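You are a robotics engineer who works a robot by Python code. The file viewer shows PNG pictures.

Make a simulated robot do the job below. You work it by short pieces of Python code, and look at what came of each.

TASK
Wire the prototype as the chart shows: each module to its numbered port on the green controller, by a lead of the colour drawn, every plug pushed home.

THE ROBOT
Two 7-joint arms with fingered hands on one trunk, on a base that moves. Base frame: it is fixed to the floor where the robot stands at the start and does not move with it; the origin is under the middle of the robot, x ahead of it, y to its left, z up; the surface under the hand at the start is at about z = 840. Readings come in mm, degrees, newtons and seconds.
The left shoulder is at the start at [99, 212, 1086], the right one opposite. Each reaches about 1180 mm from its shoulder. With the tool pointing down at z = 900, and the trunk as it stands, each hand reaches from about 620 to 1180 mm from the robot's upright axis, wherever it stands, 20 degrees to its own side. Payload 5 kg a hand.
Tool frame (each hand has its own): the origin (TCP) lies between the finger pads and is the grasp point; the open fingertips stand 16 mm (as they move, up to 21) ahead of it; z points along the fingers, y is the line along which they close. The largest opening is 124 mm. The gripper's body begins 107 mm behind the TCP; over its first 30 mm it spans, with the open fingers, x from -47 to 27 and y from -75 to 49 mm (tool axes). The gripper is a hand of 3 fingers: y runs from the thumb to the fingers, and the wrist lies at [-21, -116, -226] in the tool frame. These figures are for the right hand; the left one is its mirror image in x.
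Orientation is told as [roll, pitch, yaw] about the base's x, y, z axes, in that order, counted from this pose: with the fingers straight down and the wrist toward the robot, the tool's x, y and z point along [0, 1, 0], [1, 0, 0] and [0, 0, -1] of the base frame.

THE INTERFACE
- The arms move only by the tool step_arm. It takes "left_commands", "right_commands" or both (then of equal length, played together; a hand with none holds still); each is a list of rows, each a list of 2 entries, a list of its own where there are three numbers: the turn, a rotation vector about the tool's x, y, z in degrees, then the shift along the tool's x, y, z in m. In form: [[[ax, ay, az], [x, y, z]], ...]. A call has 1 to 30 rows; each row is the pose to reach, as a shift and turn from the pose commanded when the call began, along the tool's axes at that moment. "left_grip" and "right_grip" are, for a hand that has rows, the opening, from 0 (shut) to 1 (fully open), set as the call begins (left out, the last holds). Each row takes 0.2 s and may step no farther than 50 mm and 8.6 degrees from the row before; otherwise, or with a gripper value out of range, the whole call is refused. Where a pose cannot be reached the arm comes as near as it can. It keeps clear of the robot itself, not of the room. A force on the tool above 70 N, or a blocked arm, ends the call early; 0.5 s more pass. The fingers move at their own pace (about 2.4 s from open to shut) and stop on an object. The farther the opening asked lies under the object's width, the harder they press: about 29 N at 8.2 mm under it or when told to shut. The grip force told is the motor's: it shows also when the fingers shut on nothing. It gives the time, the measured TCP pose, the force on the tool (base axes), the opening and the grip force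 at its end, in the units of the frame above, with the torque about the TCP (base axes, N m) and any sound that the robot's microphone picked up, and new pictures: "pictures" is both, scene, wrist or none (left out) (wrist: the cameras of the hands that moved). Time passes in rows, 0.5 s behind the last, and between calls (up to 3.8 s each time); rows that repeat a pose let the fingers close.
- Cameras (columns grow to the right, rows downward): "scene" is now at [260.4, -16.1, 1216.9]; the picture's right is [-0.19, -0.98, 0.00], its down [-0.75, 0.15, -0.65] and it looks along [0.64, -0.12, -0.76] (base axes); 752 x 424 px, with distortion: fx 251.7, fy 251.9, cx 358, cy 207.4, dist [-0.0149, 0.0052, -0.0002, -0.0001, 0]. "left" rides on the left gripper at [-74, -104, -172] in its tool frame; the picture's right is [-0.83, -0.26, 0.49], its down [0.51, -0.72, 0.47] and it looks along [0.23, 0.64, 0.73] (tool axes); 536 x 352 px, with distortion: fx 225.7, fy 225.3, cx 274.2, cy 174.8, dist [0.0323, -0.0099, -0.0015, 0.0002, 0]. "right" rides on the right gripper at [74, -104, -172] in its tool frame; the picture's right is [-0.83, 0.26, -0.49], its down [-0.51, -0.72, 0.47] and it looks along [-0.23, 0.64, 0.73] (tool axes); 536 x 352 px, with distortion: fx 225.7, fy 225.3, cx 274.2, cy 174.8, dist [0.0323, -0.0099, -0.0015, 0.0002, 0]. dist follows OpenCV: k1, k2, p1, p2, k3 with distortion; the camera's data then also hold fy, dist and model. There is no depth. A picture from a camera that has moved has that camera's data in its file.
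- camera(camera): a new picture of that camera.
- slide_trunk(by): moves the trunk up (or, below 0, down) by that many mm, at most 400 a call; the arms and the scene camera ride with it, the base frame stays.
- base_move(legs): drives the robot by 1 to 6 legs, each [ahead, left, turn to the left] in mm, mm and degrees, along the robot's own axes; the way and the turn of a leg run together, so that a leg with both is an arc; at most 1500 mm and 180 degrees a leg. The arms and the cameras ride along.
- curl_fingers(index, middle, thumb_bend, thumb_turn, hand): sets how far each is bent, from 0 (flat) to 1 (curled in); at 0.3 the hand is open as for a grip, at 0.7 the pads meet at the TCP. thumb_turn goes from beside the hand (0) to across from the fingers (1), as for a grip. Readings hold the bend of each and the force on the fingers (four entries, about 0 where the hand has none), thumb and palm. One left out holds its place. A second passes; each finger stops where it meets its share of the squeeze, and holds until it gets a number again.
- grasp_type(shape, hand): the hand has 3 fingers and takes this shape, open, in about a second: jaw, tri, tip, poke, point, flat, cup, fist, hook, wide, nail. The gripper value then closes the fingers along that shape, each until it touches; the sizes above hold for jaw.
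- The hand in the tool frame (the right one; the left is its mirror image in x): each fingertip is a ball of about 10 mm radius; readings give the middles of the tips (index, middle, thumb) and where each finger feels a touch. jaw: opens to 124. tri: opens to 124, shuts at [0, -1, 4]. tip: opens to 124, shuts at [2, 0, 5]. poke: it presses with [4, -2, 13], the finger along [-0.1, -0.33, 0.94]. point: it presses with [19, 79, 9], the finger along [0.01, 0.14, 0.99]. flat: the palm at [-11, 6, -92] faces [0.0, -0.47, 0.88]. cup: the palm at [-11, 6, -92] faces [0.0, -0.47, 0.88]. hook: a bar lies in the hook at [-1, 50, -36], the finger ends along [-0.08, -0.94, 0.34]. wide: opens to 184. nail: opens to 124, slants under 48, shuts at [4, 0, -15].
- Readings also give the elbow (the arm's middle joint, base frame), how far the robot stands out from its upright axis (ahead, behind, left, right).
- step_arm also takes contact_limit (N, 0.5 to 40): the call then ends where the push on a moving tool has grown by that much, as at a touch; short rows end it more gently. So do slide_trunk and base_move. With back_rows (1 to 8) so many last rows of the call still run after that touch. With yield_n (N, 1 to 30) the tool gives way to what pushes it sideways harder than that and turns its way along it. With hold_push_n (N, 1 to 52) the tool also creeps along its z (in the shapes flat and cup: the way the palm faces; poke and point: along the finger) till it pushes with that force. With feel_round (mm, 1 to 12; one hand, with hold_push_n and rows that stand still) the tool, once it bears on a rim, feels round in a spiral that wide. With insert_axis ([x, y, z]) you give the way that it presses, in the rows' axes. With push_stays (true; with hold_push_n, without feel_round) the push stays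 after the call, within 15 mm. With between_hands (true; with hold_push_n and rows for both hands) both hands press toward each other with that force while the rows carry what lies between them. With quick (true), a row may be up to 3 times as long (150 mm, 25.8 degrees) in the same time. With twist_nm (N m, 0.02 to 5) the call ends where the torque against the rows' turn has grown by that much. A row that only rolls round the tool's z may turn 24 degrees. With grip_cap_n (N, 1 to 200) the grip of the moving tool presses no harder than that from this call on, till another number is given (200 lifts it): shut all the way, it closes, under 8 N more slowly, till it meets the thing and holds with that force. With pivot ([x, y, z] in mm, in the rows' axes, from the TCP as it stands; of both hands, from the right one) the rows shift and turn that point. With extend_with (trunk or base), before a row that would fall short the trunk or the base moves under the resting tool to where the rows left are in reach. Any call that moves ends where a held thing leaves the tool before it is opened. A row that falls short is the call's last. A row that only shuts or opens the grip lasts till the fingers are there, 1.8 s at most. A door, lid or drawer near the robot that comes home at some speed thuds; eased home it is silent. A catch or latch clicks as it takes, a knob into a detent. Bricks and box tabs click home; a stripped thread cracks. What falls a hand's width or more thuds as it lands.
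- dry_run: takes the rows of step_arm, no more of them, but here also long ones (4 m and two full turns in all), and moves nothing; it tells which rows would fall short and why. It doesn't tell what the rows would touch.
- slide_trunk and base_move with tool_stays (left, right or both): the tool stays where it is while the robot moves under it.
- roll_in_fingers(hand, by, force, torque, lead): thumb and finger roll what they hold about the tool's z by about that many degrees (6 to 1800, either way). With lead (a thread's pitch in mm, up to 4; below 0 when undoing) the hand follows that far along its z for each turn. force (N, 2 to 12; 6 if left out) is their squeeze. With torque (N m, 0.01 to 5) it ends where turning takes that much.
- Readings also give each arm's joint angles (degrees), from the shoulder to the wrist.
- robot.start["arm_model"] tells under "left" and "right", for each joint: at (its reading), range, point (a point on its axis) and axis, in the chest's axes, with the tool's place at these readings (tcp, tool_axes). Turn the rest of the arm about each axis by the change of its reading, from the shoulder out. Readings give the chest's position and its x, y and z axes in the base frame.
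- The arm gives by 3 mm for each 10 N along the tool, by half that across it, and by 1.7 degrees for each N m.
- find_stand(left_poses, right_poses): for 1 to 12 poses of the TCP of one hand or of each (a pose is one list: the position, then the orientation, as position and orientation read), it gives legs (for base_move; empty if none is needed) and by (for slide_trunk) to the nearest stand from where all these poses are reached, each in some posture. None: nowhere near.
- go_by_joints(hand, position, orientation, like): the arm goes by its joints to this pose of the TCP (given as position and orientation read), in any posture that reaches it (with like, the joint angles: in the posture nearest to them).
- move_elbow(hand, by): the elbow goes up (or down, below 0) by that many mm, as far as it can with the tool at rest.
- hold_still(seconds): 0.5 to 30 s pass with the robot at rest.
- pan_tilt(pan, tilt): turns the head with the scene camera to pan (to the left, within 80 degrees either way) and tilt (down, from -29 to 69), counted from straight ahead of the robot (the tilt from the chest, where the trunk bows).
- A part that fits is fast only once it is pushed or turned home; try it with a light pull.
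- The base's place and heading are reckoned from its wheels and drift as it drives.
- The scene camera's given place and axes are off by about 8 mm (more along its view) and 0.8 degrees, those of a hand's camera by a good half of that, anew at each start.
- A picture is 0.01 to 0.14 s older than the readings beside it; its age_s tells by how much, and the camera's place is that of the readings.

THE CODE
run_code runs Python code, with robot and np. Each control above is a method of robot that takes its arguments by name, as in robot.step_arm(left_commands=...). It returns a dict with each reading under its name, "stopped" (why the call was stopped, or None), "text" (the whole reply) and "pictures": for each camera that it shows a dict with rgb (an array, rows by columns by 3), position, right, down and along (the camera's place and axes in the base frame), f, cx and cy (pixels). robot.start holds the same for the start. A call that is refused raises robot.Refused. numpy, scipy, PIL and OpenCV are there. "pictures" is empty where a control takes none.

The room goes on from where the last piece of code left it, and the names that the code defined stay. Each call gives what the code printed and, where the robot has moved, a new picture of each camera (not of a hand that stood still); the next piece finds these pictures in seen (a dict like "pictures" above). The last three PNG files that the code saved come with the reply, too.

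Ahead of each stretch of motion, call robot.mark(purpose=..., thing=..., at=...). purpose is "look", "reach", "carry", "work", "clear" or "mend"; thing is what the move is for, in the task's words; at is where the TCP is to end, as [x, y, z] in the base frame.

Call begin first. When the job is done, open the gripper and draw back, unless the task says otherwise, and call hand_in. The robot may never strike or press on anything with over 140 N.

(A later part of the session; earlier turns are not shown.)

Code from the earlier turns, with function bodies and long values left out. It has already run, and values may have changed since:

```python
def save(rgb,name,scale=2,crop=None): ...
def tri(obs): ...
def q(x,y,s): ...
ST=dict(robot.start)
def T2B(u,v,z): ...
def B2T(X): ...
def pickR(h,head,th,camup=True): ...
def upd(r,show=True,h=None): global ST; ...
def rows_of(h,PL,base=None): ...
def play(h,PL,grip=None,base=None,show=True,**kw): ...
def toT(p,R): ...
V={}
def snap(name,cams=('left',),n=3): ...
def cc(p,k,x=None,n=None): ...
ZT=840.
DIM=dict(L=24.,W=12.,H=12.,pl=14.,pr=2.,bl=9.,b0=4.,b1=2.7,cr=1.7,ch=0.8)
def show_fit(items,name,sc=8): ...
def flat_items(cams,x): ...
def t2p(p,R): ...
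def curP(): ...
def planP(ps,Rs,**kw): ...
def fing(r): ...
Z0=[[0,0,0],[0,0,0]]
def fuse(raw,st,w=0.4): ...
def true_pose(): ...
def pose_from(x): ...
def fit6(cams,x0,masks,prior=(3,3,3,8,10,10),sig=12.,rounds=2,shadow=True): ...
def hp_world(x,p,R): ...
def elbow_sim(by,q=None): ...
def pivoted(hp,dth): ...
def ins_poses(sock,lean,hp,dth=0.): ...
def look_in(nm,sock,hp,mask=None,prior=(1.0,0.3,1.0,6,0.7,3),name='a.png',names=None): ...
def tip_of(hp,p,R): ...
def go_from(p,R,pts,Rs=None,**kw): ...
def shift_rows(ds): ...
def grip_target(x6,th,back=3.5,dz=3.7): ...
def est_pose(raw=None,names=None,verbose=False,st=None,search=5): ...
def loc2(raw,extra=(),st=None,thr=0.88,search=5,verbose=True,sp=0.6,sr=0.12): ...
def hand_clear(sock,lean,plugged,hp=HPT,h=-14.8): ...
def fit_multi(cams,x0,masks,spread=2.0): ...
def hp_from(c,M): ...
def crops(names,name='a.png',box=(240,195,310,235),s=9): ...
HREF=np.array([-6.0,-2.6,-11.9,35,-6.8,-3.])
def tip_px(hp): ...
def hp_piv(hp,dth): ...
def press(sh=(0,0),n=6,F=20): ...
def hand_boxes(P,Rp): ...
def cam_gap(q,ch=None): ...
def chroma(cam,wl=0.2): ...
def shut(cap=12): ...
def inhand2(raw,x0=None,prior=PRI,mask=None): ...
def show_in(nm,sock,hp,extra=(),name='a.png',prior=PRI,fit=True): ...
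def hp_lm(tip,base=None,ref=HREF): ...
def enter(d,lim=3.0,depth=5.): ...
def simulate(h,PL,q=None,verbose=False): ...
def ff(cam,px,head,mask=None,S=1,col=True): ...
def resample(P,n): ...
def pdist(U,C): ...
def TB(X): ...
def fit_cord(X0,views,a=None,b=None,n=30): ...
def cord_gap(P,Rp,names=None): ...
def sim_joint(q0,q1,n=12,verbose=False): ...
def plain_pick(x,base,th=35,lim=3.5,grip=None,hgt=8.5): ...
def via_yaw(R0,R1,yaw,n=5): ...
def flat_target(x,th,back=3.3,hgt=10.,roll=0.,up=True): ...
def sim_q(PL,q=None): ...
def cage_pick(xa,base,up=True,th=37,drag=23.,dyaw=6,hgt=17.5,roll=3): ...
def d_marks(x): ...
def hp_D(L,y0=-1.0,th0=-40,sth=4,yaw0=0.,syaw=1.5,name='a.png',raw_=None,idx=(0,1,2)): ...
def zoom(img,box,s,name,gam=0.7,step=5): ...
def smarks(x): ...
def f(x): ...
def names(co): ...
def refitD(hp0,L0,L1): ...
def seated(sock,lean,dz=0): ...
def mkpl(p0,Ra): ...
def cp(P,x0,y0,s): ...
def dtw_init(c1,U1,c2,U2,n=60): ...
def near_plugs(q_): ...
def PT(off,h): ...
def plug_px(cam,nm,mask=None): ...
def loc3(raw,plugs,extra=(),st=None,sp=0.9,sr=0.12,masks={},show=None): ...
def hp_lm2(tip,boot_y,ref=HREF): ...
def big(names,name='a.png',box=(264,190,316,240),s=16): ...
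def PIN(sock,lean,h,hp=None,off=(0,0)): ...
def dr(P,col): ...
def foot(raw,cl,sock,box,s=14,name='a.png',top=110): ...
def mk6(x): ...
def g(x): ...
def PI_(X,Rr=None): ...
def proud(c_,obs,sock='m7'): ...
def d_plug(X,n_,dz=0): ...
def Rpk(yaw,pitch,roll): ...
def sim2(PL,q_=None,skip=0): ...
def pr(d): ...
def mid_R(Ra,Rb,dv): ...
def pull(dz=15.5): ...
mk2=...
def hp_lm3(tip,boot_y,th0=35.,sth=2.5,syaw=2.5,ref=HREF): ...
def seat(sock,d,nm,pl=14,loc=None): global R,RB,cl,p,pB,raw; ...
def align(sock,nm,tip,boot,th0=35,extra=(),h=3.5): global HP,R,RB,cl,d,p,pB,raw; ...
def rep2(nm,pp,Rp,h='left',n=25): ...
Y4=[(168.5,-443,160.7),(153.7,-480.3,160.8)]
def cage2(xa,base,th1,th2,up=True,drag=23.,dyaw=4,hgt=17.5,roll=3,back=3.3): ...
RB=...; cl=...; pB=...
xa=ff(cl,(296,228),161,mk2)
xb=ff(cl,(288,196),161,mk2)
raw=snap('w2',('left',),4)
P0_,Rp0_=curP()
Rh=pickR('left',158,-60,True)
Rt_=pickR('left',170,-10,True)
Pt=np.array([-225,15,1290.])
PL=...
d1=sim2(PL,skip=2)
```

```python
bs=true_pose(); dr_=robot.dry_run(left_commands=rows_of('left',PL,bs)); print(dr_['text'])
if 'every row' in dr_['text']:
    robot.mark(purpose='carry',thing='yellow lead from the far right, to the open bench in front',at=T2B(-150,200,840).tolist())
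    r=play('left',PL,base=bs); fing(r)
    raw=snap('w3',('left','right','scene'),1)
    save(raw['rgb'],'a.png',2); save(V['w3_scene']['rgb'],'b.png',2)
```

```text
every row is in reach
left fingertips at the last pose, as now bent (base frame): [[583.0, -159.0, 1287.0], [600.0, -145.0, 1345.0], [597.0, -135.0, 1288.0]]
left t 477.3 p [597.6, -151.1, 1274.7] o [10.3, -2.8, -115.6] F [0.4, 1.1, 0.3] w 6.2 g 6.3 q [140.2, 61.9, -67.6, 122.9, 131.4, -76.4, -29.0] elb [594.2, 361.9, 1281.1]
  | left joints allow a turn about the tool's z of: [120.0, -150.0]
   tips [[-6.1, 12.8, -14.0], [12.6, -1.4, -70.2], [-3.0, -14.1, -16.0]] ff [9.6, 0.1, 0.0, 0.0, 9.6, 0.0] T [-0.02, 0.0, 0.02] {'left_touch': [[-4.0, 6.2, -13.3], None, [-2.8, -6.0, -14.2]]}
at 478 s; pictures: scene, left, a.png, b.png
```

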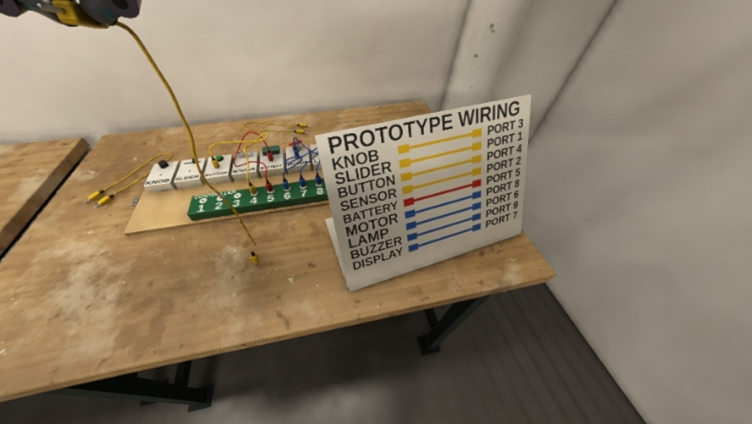

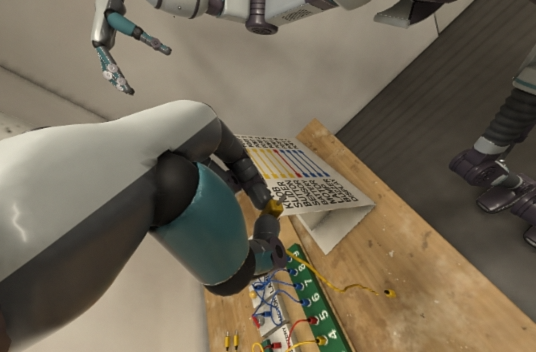

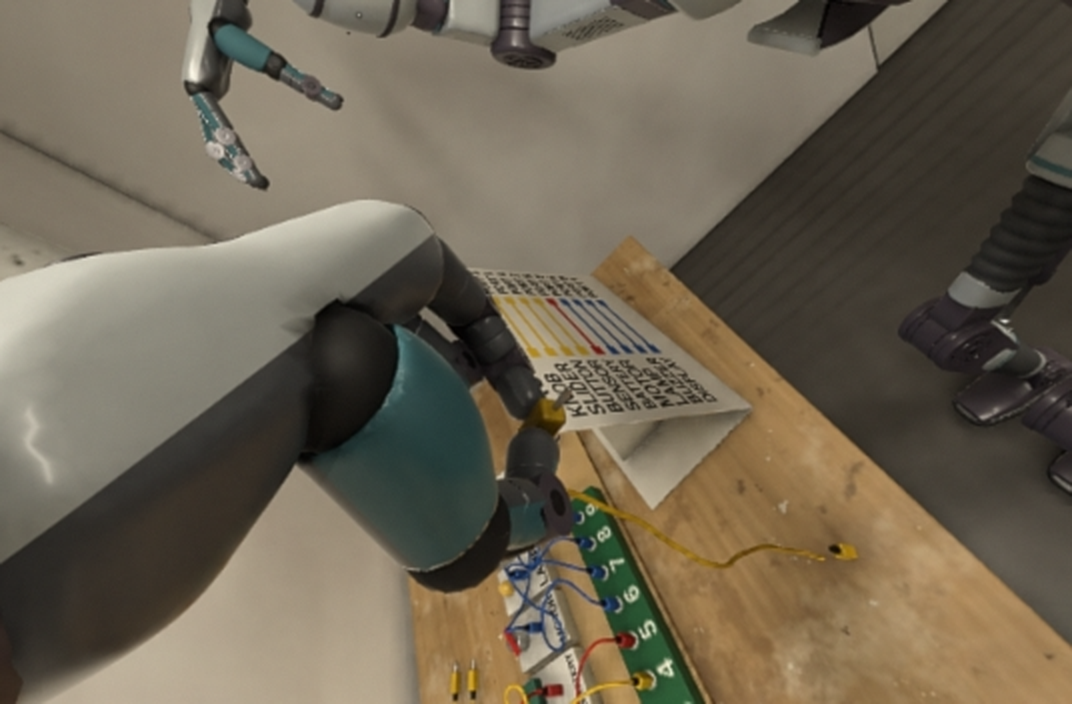

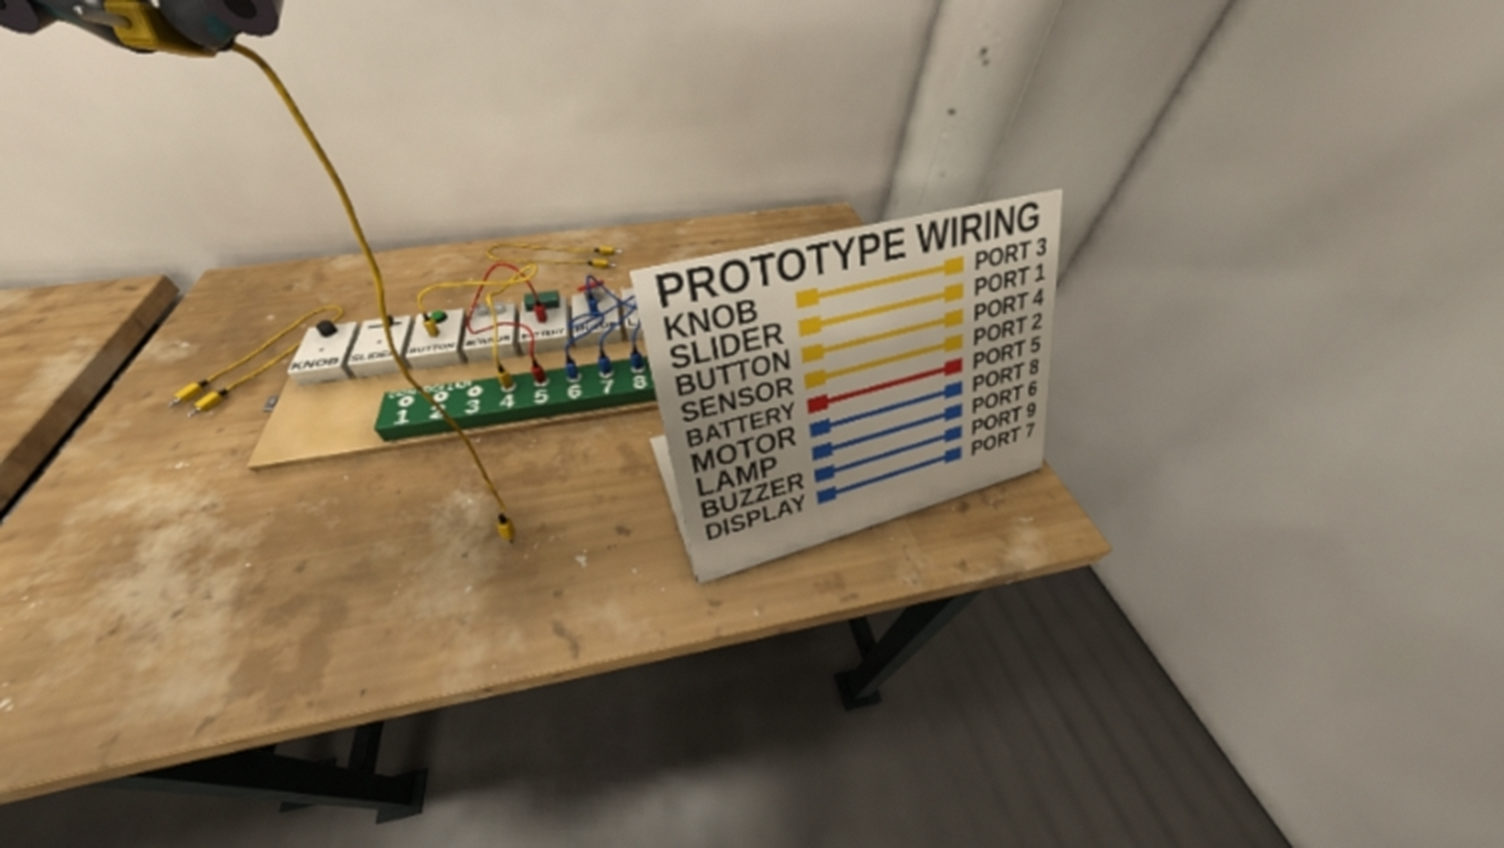

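```python
cs=cc(V['w3_scene'],'scene'); cl=cc(fuse(raw,ST),'left')
print(B2T(tri([(cs,q(506,529,2)),(cl,q(845,552,2))])[0]))
P0_,Rp0_=curP(); hA=180; xs=np.array([-150,200,hA]); Ps,Rs=flat_target(xs,-28,back=3,hgt=10)
PL2=planP([P0_,P0_+[-5,-5,-110],[-150,20,1110],[-100,130,1000],Ps+[0,0,70],Ps+[0,0,8]],[Rp0_,Rs,Rs],ts=[0,0.85,1],step=24,astep=8)
print([t2p(*toT(*x))[0].round().tolist() for x in PL2[::2]]); pr(sim2(PL2))
r=play('left',PL2,base=true_pose())
P0_,Rp0_=curP()
r=play('left',planP([P0_,np.r_[P0_[:2],Ps[2]-2]],[Rp0_,Rp0_],step=6),base=true_pose(),contact_limit=2.5); fing(r)
raw=snap('w4',('left','scene'),3)
save(raw['rgb'],'a.png',2); save(V['w4_scene']['rgb'],'b.png',4,(100,110,360,330))
```

```text
[-239.3241497    30.0351263   916.69591412]
[[-223.0, 16.0, 1278.0], [-222.0, 15.0, 1231.0], [-213.0, 14.0, 1185.0], [-190.0, 16.0, 1145.0], [-159.0, 28.0, 1112.0], [-137.0, 52.0, 1079.0], [-122.0, 83.0, 1047.0], [-113.0, 115.0, 1014.0], [-115.0, 147.0, 980.0], [-131.0, 175.0, 947.0], [-144.0, 194.0, 906.0], [-148.0, 200.0, 867.0]]
{'n': 24, 'q': [103.0, 90.0, -92.0, 128.0, 105.0, -31.0, -75.0], 'ez': 1172, 'err': 0.0, 'mm': 11, 'jump': 3, 'cam': 99, 'chart': 102, 'table': 57, 'boxes': 95}
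left t 487.0 p [727.7, -0.0, 844.4] o [27.7, -3.4, -106.2] F [0.1, -0.1, 0.2] w 6.5 g 6.5 q [97.6, 89.6, -86.5, 127.9, 103.9, -30.7, -74.0] elb [427.1, 487.1, 1174.9]
  | left joints allow a turn about the tool's z of: [190.0, -20.0]
left t 488.1 p [726.3, 1.0, 839.5] o [27.7, -3.4, -106.2] F [-0.2, 0.1, 0.6] w 6.9 g 8.1 q [97.0, 89.5, -86.6, 127.9, 103.6, -30.2, -74.2] elb [428.8, 487.7, 1171.1]
STOPPED: stopped in row 2 (left hand): the force on the tool changed by as much as was asked; the commanded pose now lies on the row's line, as far along as the tool got
  | left joints allow a turn about the tool's z of: [170.0, -20.0] | stopped in row 2 (left hand): the force on the tool changed by as much as was asked; the commanded pose now lies on the row's line, as far along as the tool got
   tips [[-6.1, 13.1, -15.2], [12.6, -1.4, -70.2], [-3.6, -15.1, -17.0]] ff [8.1, 0.0, 0.0, 0.0, 8.1, 0.1] T [0.01, 0.03, 0.0] {'left_touch': [[-4.3, 6.1, -12.1], None, [-2.8, -5.8, -15.3]]}
at 488 s; pictures: scene, left, a.png, b.png
```

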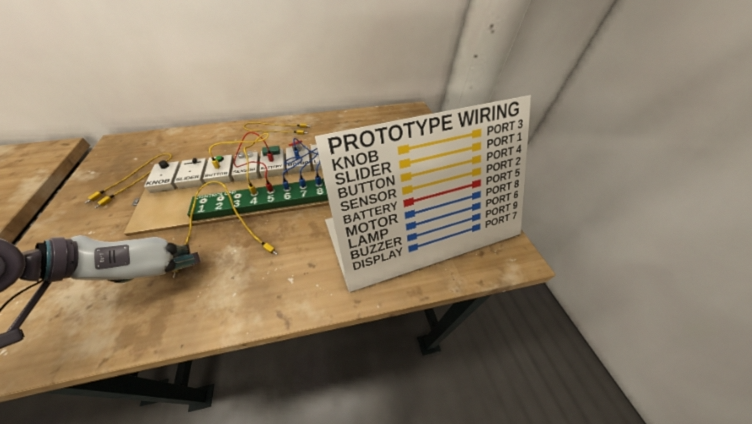

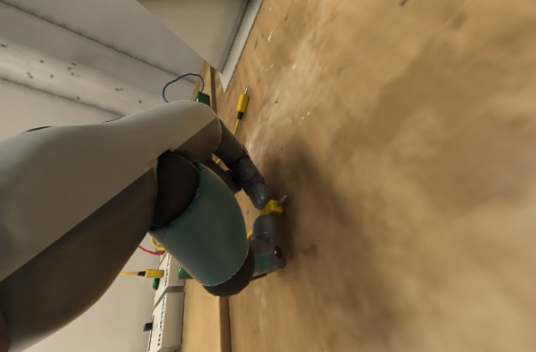

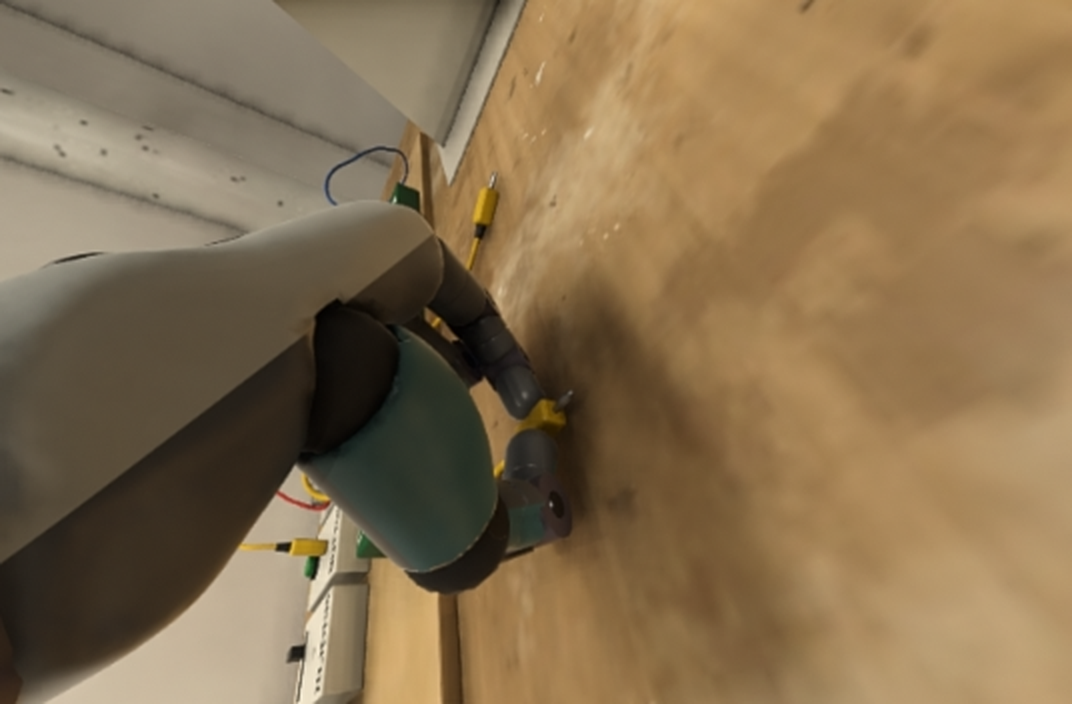

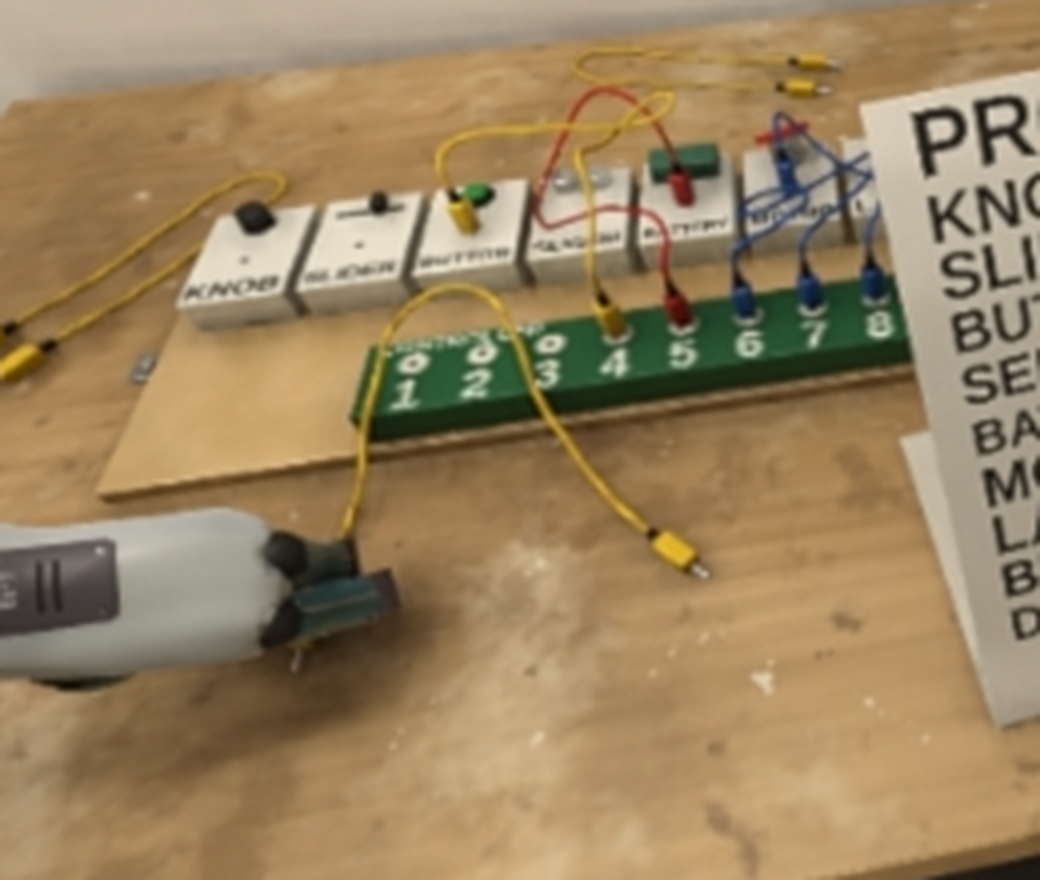

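```python
import inspect
print([k for k in V if k.startswith('w4')])
snap('w5',('left','scene','right'))
save(V['w5_left']['rgb'],'a.png') if False else None
```

```text
['w4_left', 'w4_scene', 'w4_st']
at 488 s; pictures: none, as the robot has not moved
```

```python
save(V['w5_left']['rgb'],'a.png',2)
save(V['w5_scene']['rgb'],'b.png',2)
save(V['w5_right']['rgb'],'c.png',6,(60,130,230,260))
print(ST['left_gripper_width'],ST['left_position'],ST['left_orientation'],ST['left_fingertips'])
pB,RB,cl=loc2(V['w5_left']); print(toT(pB,RB), curP())
```

```text
6.9 [726.3, 1.0, 839.5] [27.7, -3.4, -106.2] [[-6.1, 13.1, -15.2], [12.6, -1.4, -70.2], [-3.6, -15.1, -17.0]]
no sockets
(array([-139.62607503,  198.17700839,  839.86960284]), array([[ 0.88431692,  0.02780421,  0.46605848],
       [ 0.05296174, -0.99775585, -0.04096726],
       [ 0.46387352,  0.06091131, -0.88380494]])) (array([-150.51382597,  199.80565452,  851.81675276]), array([[ 8.84560155e-01,  1.83134626e-03,  4.66422533e-01],
       [ 6.70646625e-04, -9.99996252e-01,  2.65448607e-03],
       [ 4.66425646e-01, -2.03524791e-03, -8.84558067e-01]]))
at 488 s; pictures: a.png, b.png, c.png
```

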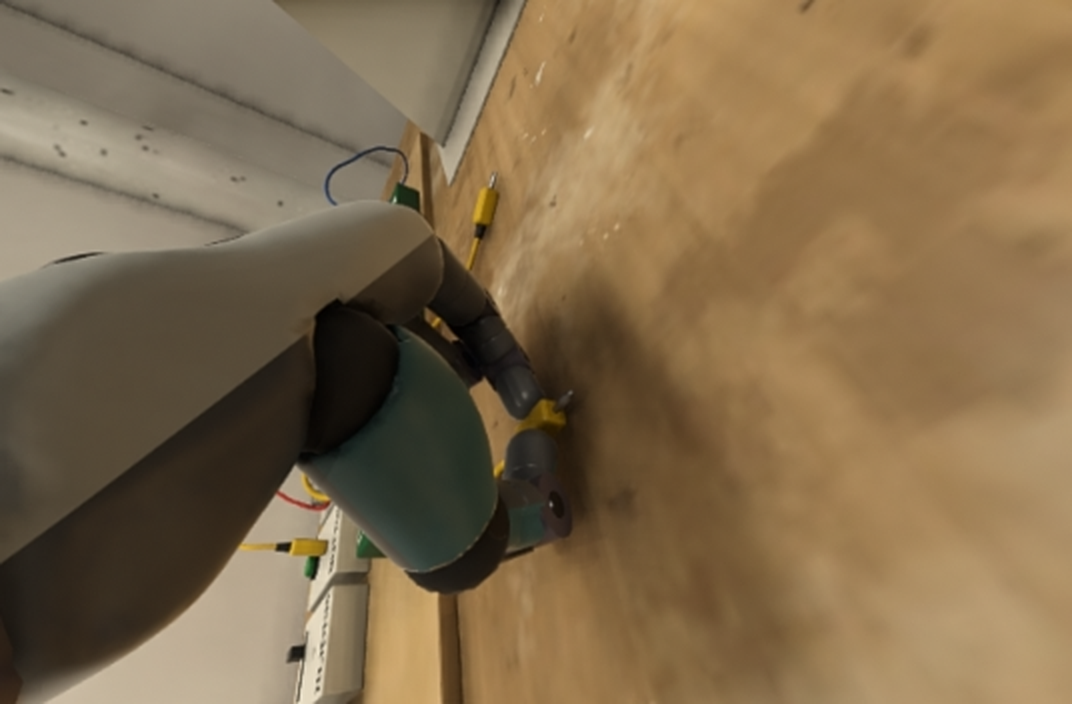

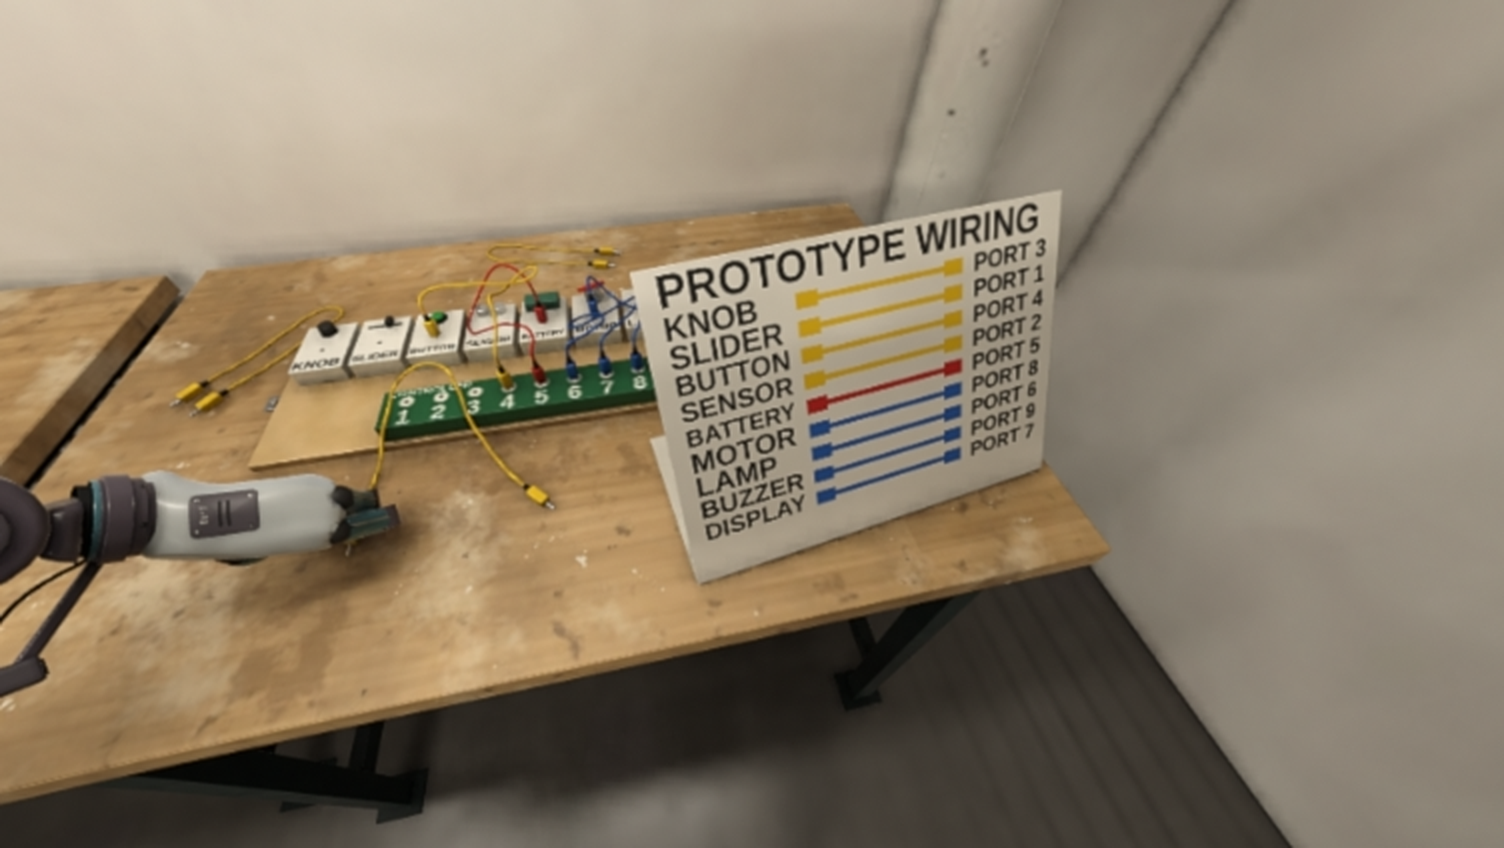

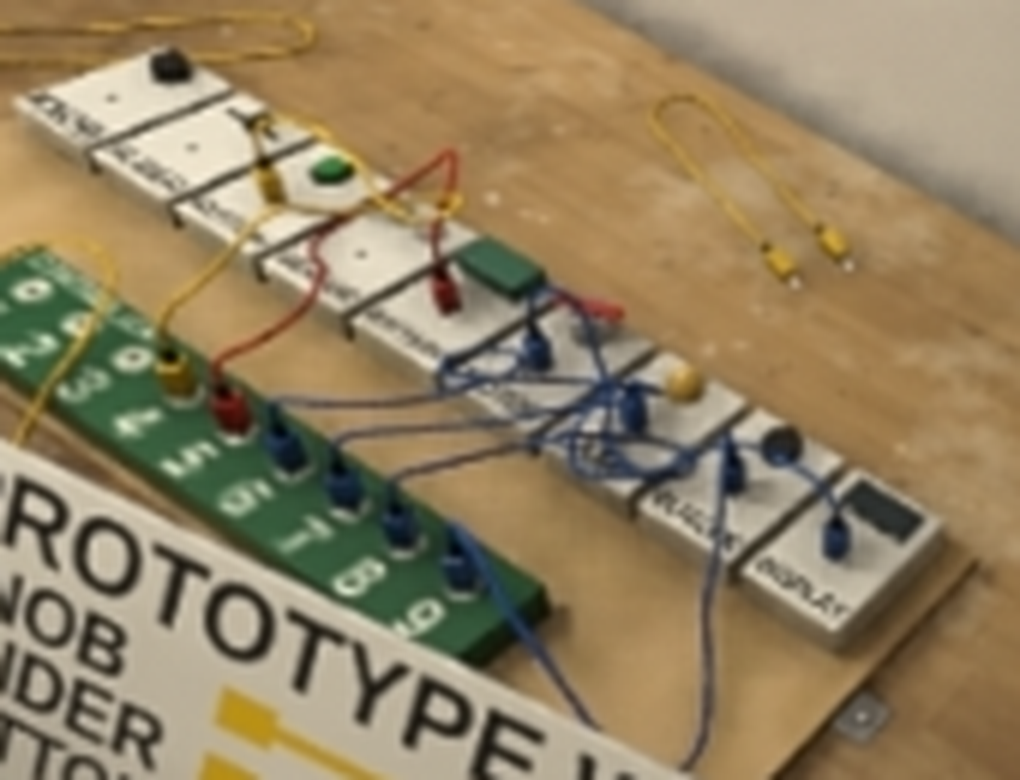

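```python
P0_,Rp0_=curP()
Pt,Rtg=flat_target(xs,34.5,back=4,hgt=13)
print(P0_,Pt)
Pm=(P0_+Pt)/2+[0,0,4]
PL=planP([P0_,Pm,Pt],[Rp0_,Rtg],step=10)
pr(sim2(PL))
robot.mark(purpose='reach',thing='yellow lead plug (new grip for port 3)',at=[float(v) for v in PL[-1][0]])
r=robot.step_arm(left_commands=[Z0],left_grip=21/124); upd(r,True,'left'); fing(r)
raw=snap('w6',('left',),3)
big(['w6'],'a.png',box=(235,175,315,250),s=10)
```

```text
[-150.51382597  199.80565452  851.81675276] [-144.29897963  200.          853.97734455]
{'n': 10, 'q': [102.0, 67.0, -87.0, 97.0, 131.0, -83.0, -52.0], 'ez': 1115, 'err': 0.0, 'mm': 17, 'jump': 7, 'cam': 73, 'table': 50, 'boxes': 37}
left t 489.6 p [726.5, 0.9, 839.6] o [27.7, -3.4, -106.2] F [-0.2, -1.1, 0.4] w 21.5 g 0.0 q [97.0, 89.5, -86.6, 127.9, 103.6, -30.2, -74.2] elb [428.8, 487.7, 1171.1]
  | left joints allow a turn about the tool's z of: [170.0, -20.0]
   tips [[-4.3, 20.8, -13.5], [13.2, -5.2, -58.2], [-2.5, -22.3, -15.7]] ff [0.0, 0.0, 0.0, 0.1, 0.0, 0.1] T [-0.03, 0.01, 0.01] {}
at 490 s; pictures: scene, left, a.png
```

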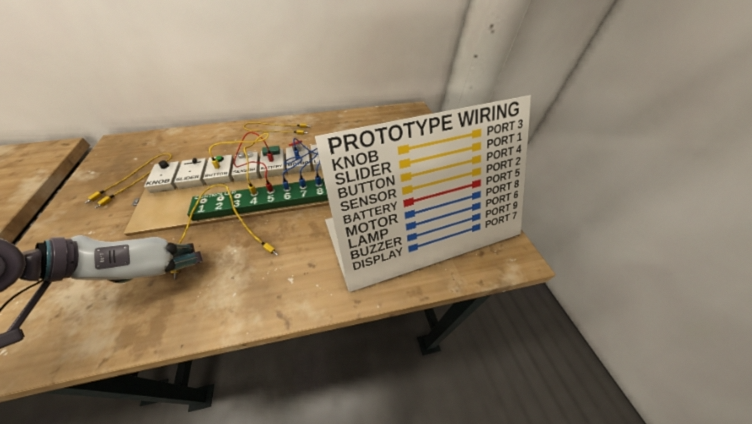

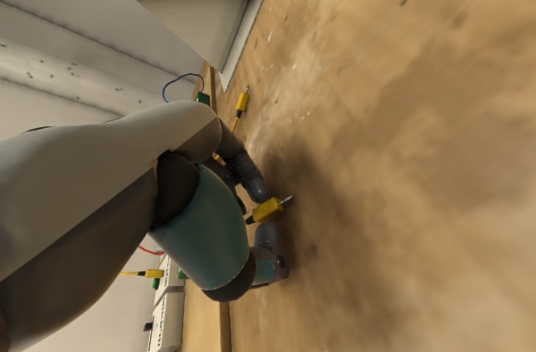

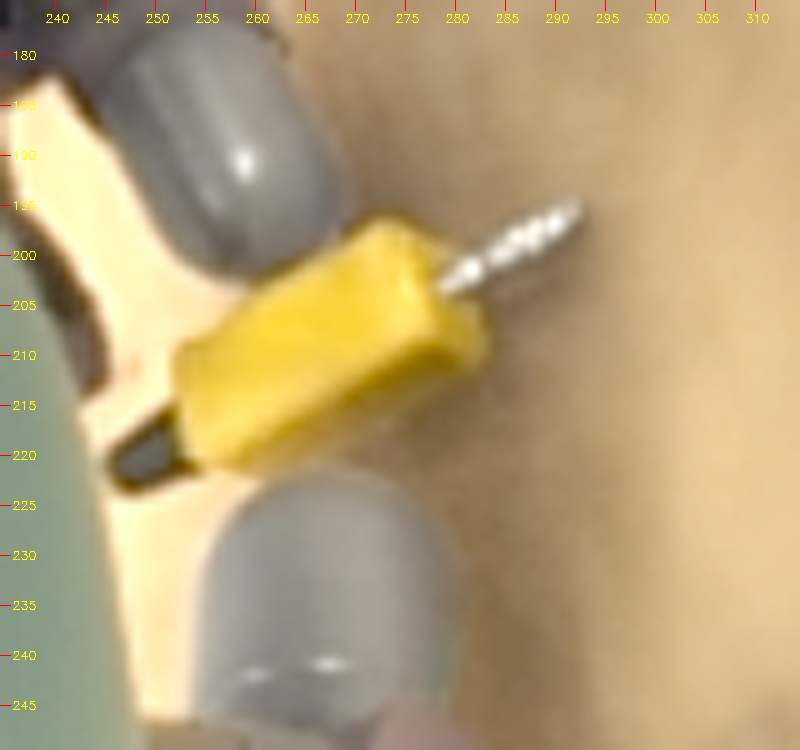

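```python
pB,RB,cl=loc2(raw)
x=ff(cl,(267,209),200,None); print(x)
x6=fit6([chroma(cl)],[x[0],x[1],ZT+5.5,x[2],0,0],[None]); print(x6)
c_,M_=pose_from(x6); show_fit([(cl,c_,M_,DIM)],'a.png')
save(snap('w6s',('scene',),3)['rgb'],'b.png',6,(130,170,300,290))
```

```text
no sockets
[-154.50545741  196.86669736  171.50662469]
[-154.28202253  197.89975786  850.30115012  180.11409133  -23.46861487
    8.22861616]
at 490 s; pictures: a.png, b.png
```

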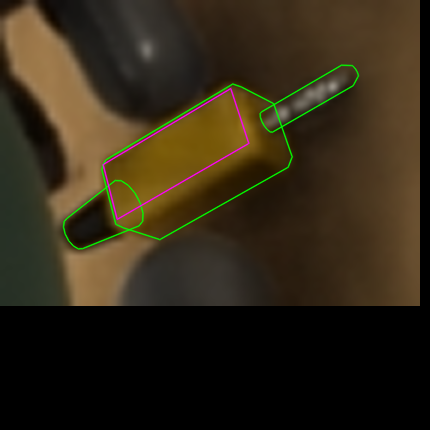

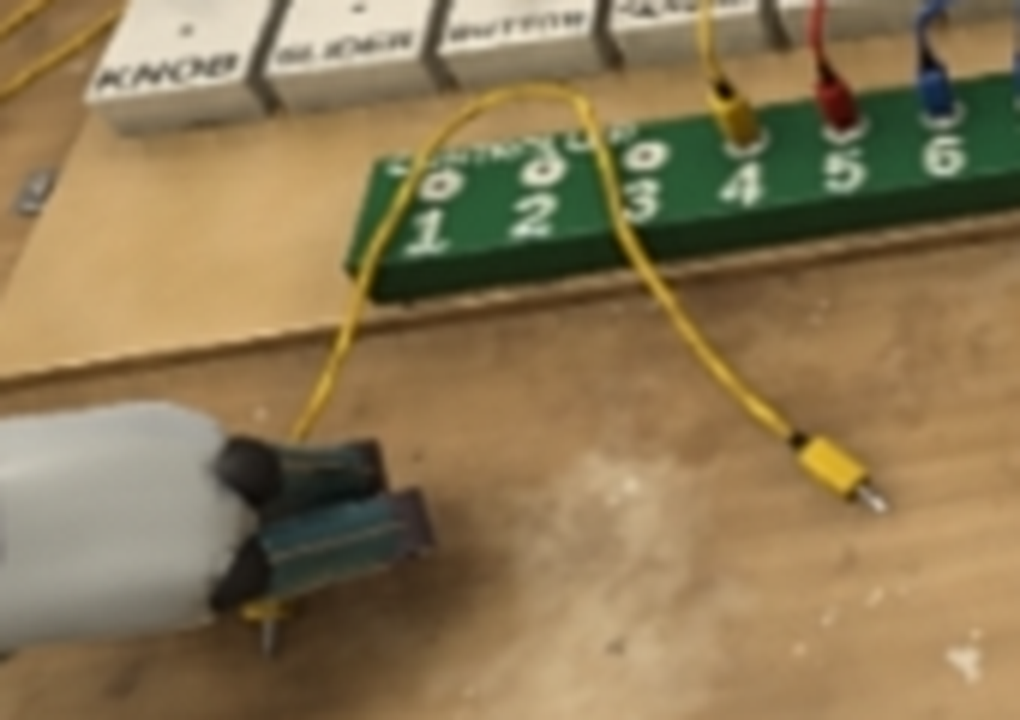

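```python
cl_a=cl
P0_,Rp0_=curP()
xg=x6.copy(); xg[3]=181; xg[4]=-19
Pt,Rtg=grip_target(xg,16,back=4.3,dz=2.8+2.5)
print(P0_,Pt)
PL=planP([P0_,(P0_+Pt)/2+[0,0,2],Pt],[Rp0_,Rtg],step=10)
pr(sim2(PL))
r=play('left',PL,base=true_pose(),contact_limit=5) if False else play('left',PL,base=true_pose()); fing(r)
raw=snap('w7',('left',),4); pB,RB,cl=loc2(raw)
x7=fit6([chroma(cl)],xg,[mk2]); print(x7)
c_,M_=pose_from(x7); c2,M2=pose_from(x6); show_fit([(cl,c_,M_,DIM),(cl,c2,M2,DIM)],'a.png')
```

```text
[-150.34382051  199.77033057  851.90680778] [-148.7562564   197.99621047  856.79578017]
{'n': 8, 'q': [102.0, 74.0, -85.0, 108.0, 123.0, -69.0, -57.0], 'ez': 1134, 'err': 0.0, 'mm': 17, 'jump': 6, 'cam': 86, 'table': 52, 'boxes': 71}
left t 491.6 p [719.2, 2.1, 841.4] o [-16.0, -1.9, -103.3] F [0.1, -0.3, -0.5] w 21.6 g 0.1 q [103.4, 74.1, -85.8, 107.8, 123.4, -68.8, -57.6] elb [534.4, 423.0, 1135.2]
  | left joints allow a turn about the tool's z of: [140.0, -200.0]
   tips [[-4.3, 20.8, -13.5], [13.2, -5.1, -56.8], [-3.4, -20.8, -15.5]] ff [0.0, 0.0, 0.0, 0.0, 0.1, 0.1] T [0.02, 0.01, 0.03] {}
no sockets
[-155.85015943  199.21670093  854.23571076  177.30251353  -18.54617541
    8.91155341]
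at 492 s; pictures: scene, left, a.png
```

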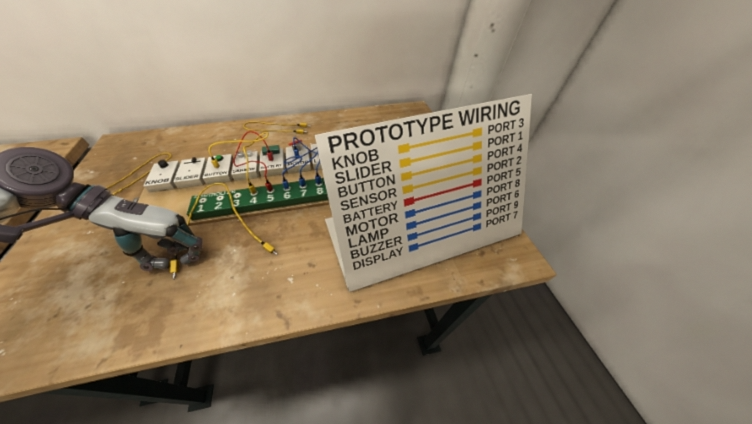

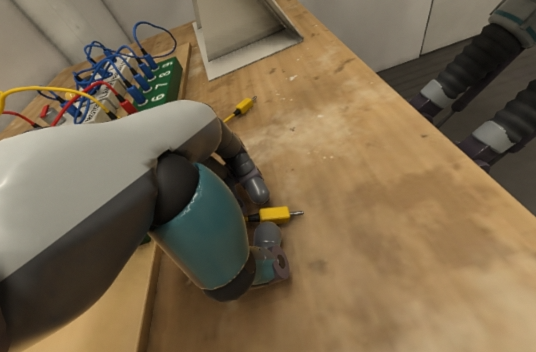

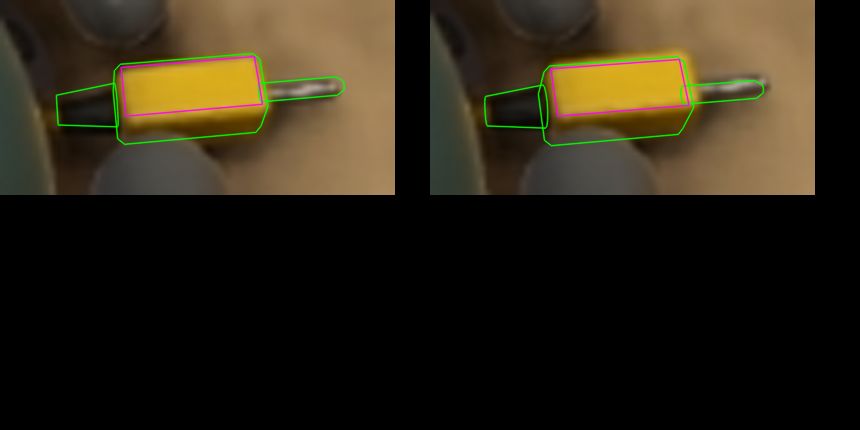

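```python
x8=fit6([chroma(cl_a),chroma(cl)],xg,[None,mk2],prior=(4,4,4,8,10,20)); print(x8)
c_,M_=pose_from(x8); show_fit([(cl_a,c_,M_,DIM),(cl,c_,M_,DIM)],'a.png')
print(toT(c_+27.4*M_[:,0],M_)[0])
big(['w7'],'b.png',box=(240,185,315,245),s=11)
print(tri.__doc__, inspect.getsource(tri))
print(B2T(tri([cl_a,cl],[(292.3,195.3),(302.3,212.6)])[0]) if True else None)
```

```text
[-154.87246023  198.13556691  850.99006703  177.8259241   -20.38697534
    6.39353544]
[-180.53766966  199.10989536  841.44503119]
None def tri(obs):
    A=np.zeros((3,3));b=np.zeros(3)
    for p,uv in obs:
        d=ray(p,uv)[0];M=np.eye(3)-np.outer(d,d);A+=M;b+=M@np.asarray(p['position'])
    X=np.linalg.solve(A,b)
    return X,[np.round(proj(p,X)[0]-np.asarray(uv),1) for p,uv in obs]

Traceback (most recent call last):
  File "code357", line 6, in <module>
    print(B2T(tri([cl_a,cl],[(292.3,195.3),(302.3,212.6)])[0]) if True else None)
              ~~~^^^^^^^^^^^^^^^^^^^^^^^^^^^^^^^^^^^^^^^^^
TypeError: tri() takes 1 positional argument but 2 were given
at 492 s; pictures: a.png, b.png
```

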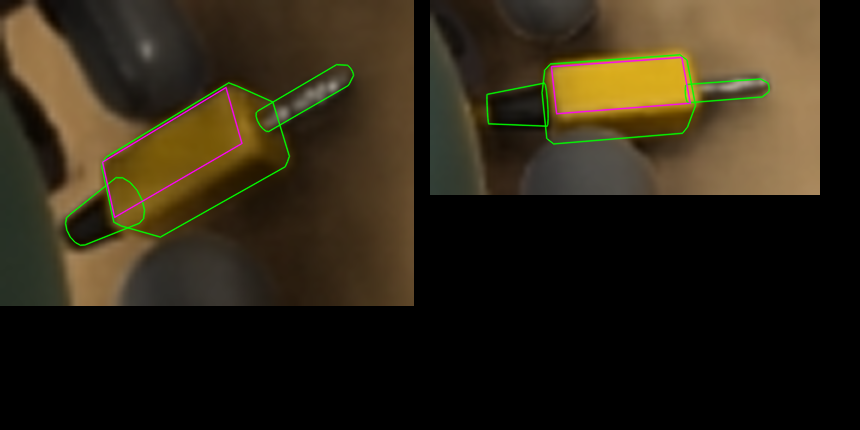

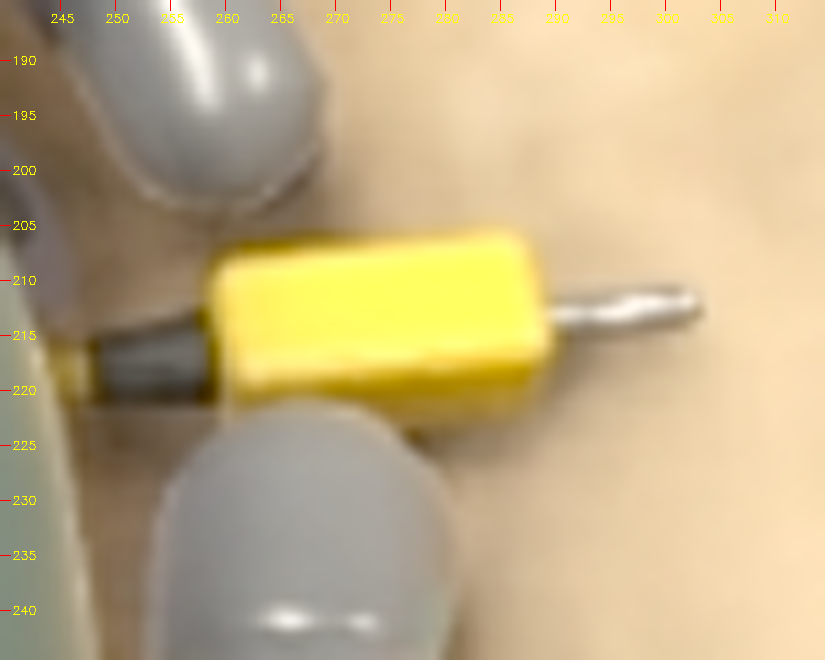

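```python
xg=x8.copy(); xg[3]+=3
Pt,Rtg=grip_target(xg,35+x8[4],back=4.3,dz=2.8)
P0_,Rp0_=curP(); print(P0_,Pt)
r=play('left',planP([P0_,Pt],[Rp0_,Rtg],step=10,nmin=1),base=true_pose(),contact_limit=4)
r=shut()
raw=snap('w8',('left',),4); big(['w8'],'a.png',box=(240,185,315,245),s=11)
```

```text
[-148.35088116  198.45983695  858.12522306] [-150.13588908  198.20384976  855.19743578]
left t 492.3 p [715.8, 2.5, 838.8] o [-14.6, -1.3, -103.3] F [-0.4, 0.0, 0.0] w 21.6 g 0.1 q [103.3, 74.7, -85.8, 109.0, 122.1, -67.6, -57.6] elb [532.1, 429.3, 1135.6]
  | left joints allow a turn about the tool's z of: [140.0, -200.0]
left t 495.9 p [716.4, 3.1, 834.7] o [-14.7, -1.3, -103.3] F [2.3, 0.2, 2.7] w 7.0 g 11.6 q [102.8, 74.6, -85.8, 108.8, 122.0, -67.4, -57.8] elb [531.5, 426.5, 1137.6]
  | left joints allow a turn about the tool's z of: [140.0, -200.0]
   tips [[-5.6, 12.7, -15.3], [12.5, -4.8, -71.2], [-1.6, -15.1, -16.7]] ff [10.3, 0.0, 0.0, 0.0, 10.9, 0.0] T [0.02, 0.06, 0.0] {'left_touch': [[-5.3, 4.6, -15.1], None, [-3.4, -6.9, -15.8]]}
at 496 s; pictures: scene, left, a.png
```

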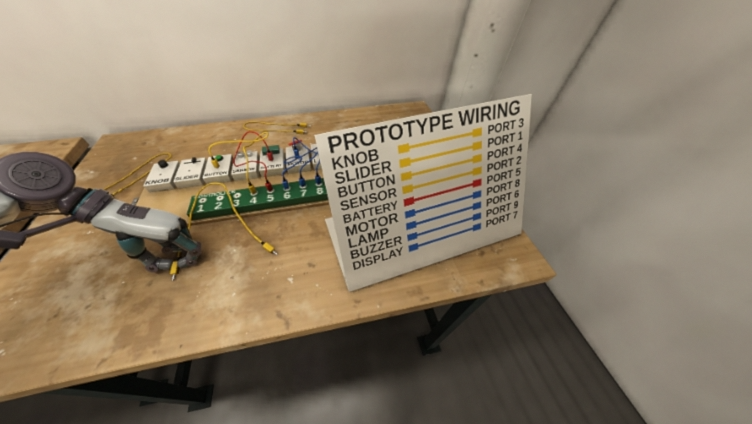

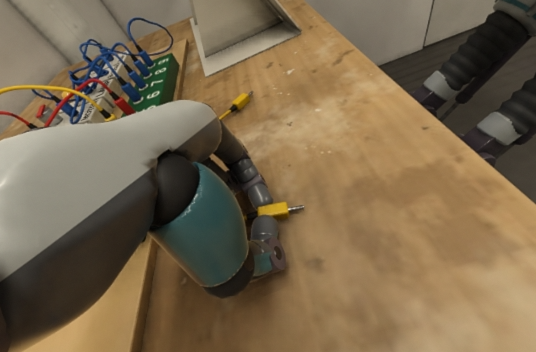

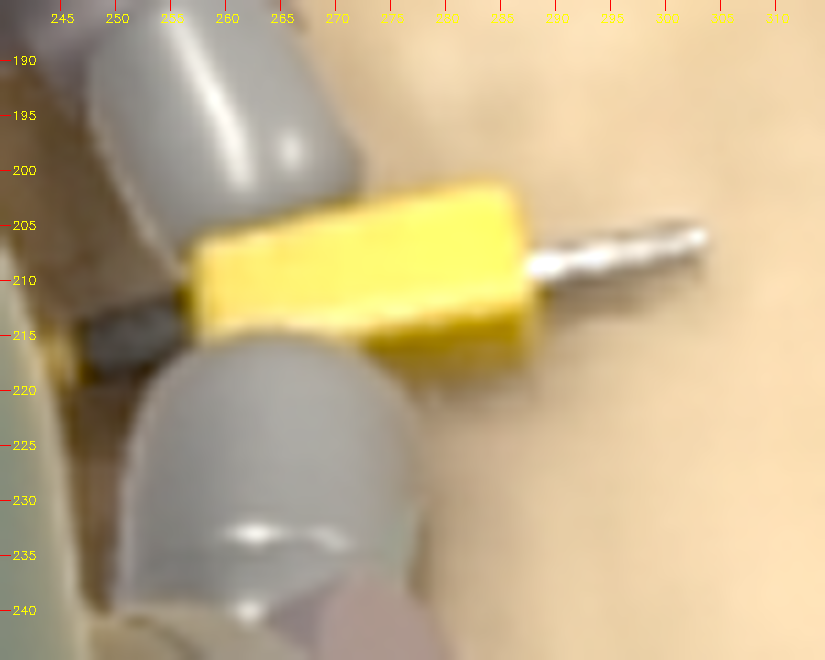

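```python
HPa=hp_lm3(np.array([303.7,206.0]),215.3,25,sth=6)
p,R=toT(*true_pose()); c_,M_=hp_world(HPa,p,R); print(c_,M_[:,0],tip_of(HPa,p,R))
# check the insertion pose at p3 for this in-hand angle
for th in (35,28,24,20):
    hp=hp_piv(HREF,th-35)
    for lean in (115,125,135):
        Pf,Rf=PIN('p3',lean,-14.5,hp)
        d_=sim2(planP([Pf+[0,0,1],Pf],[Rf,Rf],step=10),[60,50,-60,70,120,-60,0]); print(th,lean,end=' '); pr(d_); print('   ',near_plugs(d_['q']))
```

```text
lm3 [  4.1   0.7 -10.9   2.1  -1.3] [-10.6  -0.9 -11.2  24.   -7.4  -3. ]
[-158.25072363  197.03567988  848.70701535] [-0.9852868   0.04951815 -0.16357833] [-185.24758202  198.39247724  844.22496917]
35 115 {'n': 2, 'q': [71.0, 43.0, -31.0, 87.0, 122.0, -98.0, -138.0], 'ez': 926, 'err': 0.0, 'mm': 17, 'jump': 138, 'cam': 99, 'table': -1, 'boxes': 6, 'feat': 77, 'plugs': 20}
    [('p4', 20, 0, [-15, 75, 896, 10])]
35 125 {'n': 2, 'q': [68.0, 47.0, -30.0, 93.0, 122.0, -86.0, -134.0], 'ez': 929, 'err': 0.0, 'mm': 28, 'jump': 134, 'cam': 99, 'table': 8, 'boxes': 5, 'feat': 101, 'plugs': 17}
    [('p4', 17, 0, [-14, 73, 896, 10])]
35 135 {'n': 2, 'q': [64.0, 51.0, -30.0, 99.0, 121.0, -74.0, -129.0], 'ez': 937, 'err': 0.0, 'mm': 40, 'jump': 129, 'cam': 99, 'table': 30, 'boxes': 5, 'feat': 112, 'plugs': 15}
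    [('p4', 15, 0, [-12, 71, 896, 10])]
28 115 {'n': 2, 'q': [116.0, 57.0, -109.0, 86.0, 164.0, -76.0, 172.0], 'ez': 1148, 'err': 0.224, 'mm': 0, 'jump': 172, 'cam': 99, 'table': 6, 'boxes': -8, 'feat': 68, 'plugs': 35}
    []
28 125 {'n': 2, 'q': [64.0, 46.0, -26.0, 93.0, 124.0, -85.0, -140.0], 'ez': 913, 'err': 0.0, 'mm': 30, 'jump': 140, 'cam': 99, 'table': 1, 'boxes': 4, 'feat': 96, 'plugs': 17}
    [('p4', 17, 0, [-14, 73, 896, 10])]
28 135 {'n': 2, 'q': [60.0, 50.0, -26.0, 99.0, 123.0, -72.0, -136.0], 'ez': 921, 'err': 0.0, 'mm': 35, 'jump': 136, 'cam': 99, 'table': 14, 'boxes': 4, 'feat': 112, 'plugs': 15}
    [('p4', 15, 0, [-12, 71, 896, 10])]
24 115 {'n': 2, 'q': [112.0, 58.0, -103.0, 85.0, 164.0, -77.0, 172.0], 'ez': 1130, 'err': 0.189, 'mm': 0, 'jump': 172, 'cam': 99, 'table': 0, 'boxes': -9, 'feat': 66, 'plugs': 31}
    []
24 125 {'n': 2, 'q': [106.0, 63.0, -97.0, 92.0, 164.0, -65.0, 172.0], 'ez': 1112, 'err': 0.238, 'mm': 0, 'jump': 172, 'cam': 99, 'table': -12, 'boxes': -21, 'feat': 105, 'plugs': 31}
    []
24 135 {'n': 2, 'q': [58.0, 49.0, -24.0, 99.0, 125.0, -72.0, -141.0], 'ez': 910, 'err': 0.0, 'mm': 31, 'jump': 140, 'cam': 99, 'table': 6, 'boxes': 4, 'feat': 112, 'plugs': 15}
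    [('p4', 15, 0, [-12, 71, 896, 10])]
20 115 {'n': 2, 'q': [107.0, 58.0, -97.0, 85.0, 164.0, -78.0, 172.0], 'ez': 1110, 'err': 0.154, 'mm': 0, 'jump': 172, 'cam': 99, 'table': -7, 'boxes': -16, 'feat': 64, 'plugs': 28}
    []
20 125 {'n': 2, 'q': [100.0, 63.0, -90.0, 92.0, 164.0, -66.0, 172.0], 'ez': 1095, 'err': 0.197, 'mm': 0, 'jump': 172, 'cam': 99, 'table': -17, 'boxes': -26, 'feat': 105, 'plugs': 26}
    []
20 135 {'n': 2, 'q': [56.0, 48.0, -21.0, 99.0, 126.0, -72.0, -144.0], 'ez': 898, 'err': 0.0, 'mm': 27, 'jump': 144, 'cam': 99, 'table': 0, 'boxes': 2, 'feat': 112, 'plugs': 15}
    [('p4', 15, 0, [-12, 71, 896, 10])]
at 496 s; pictures: none, as the robot has not moved
```

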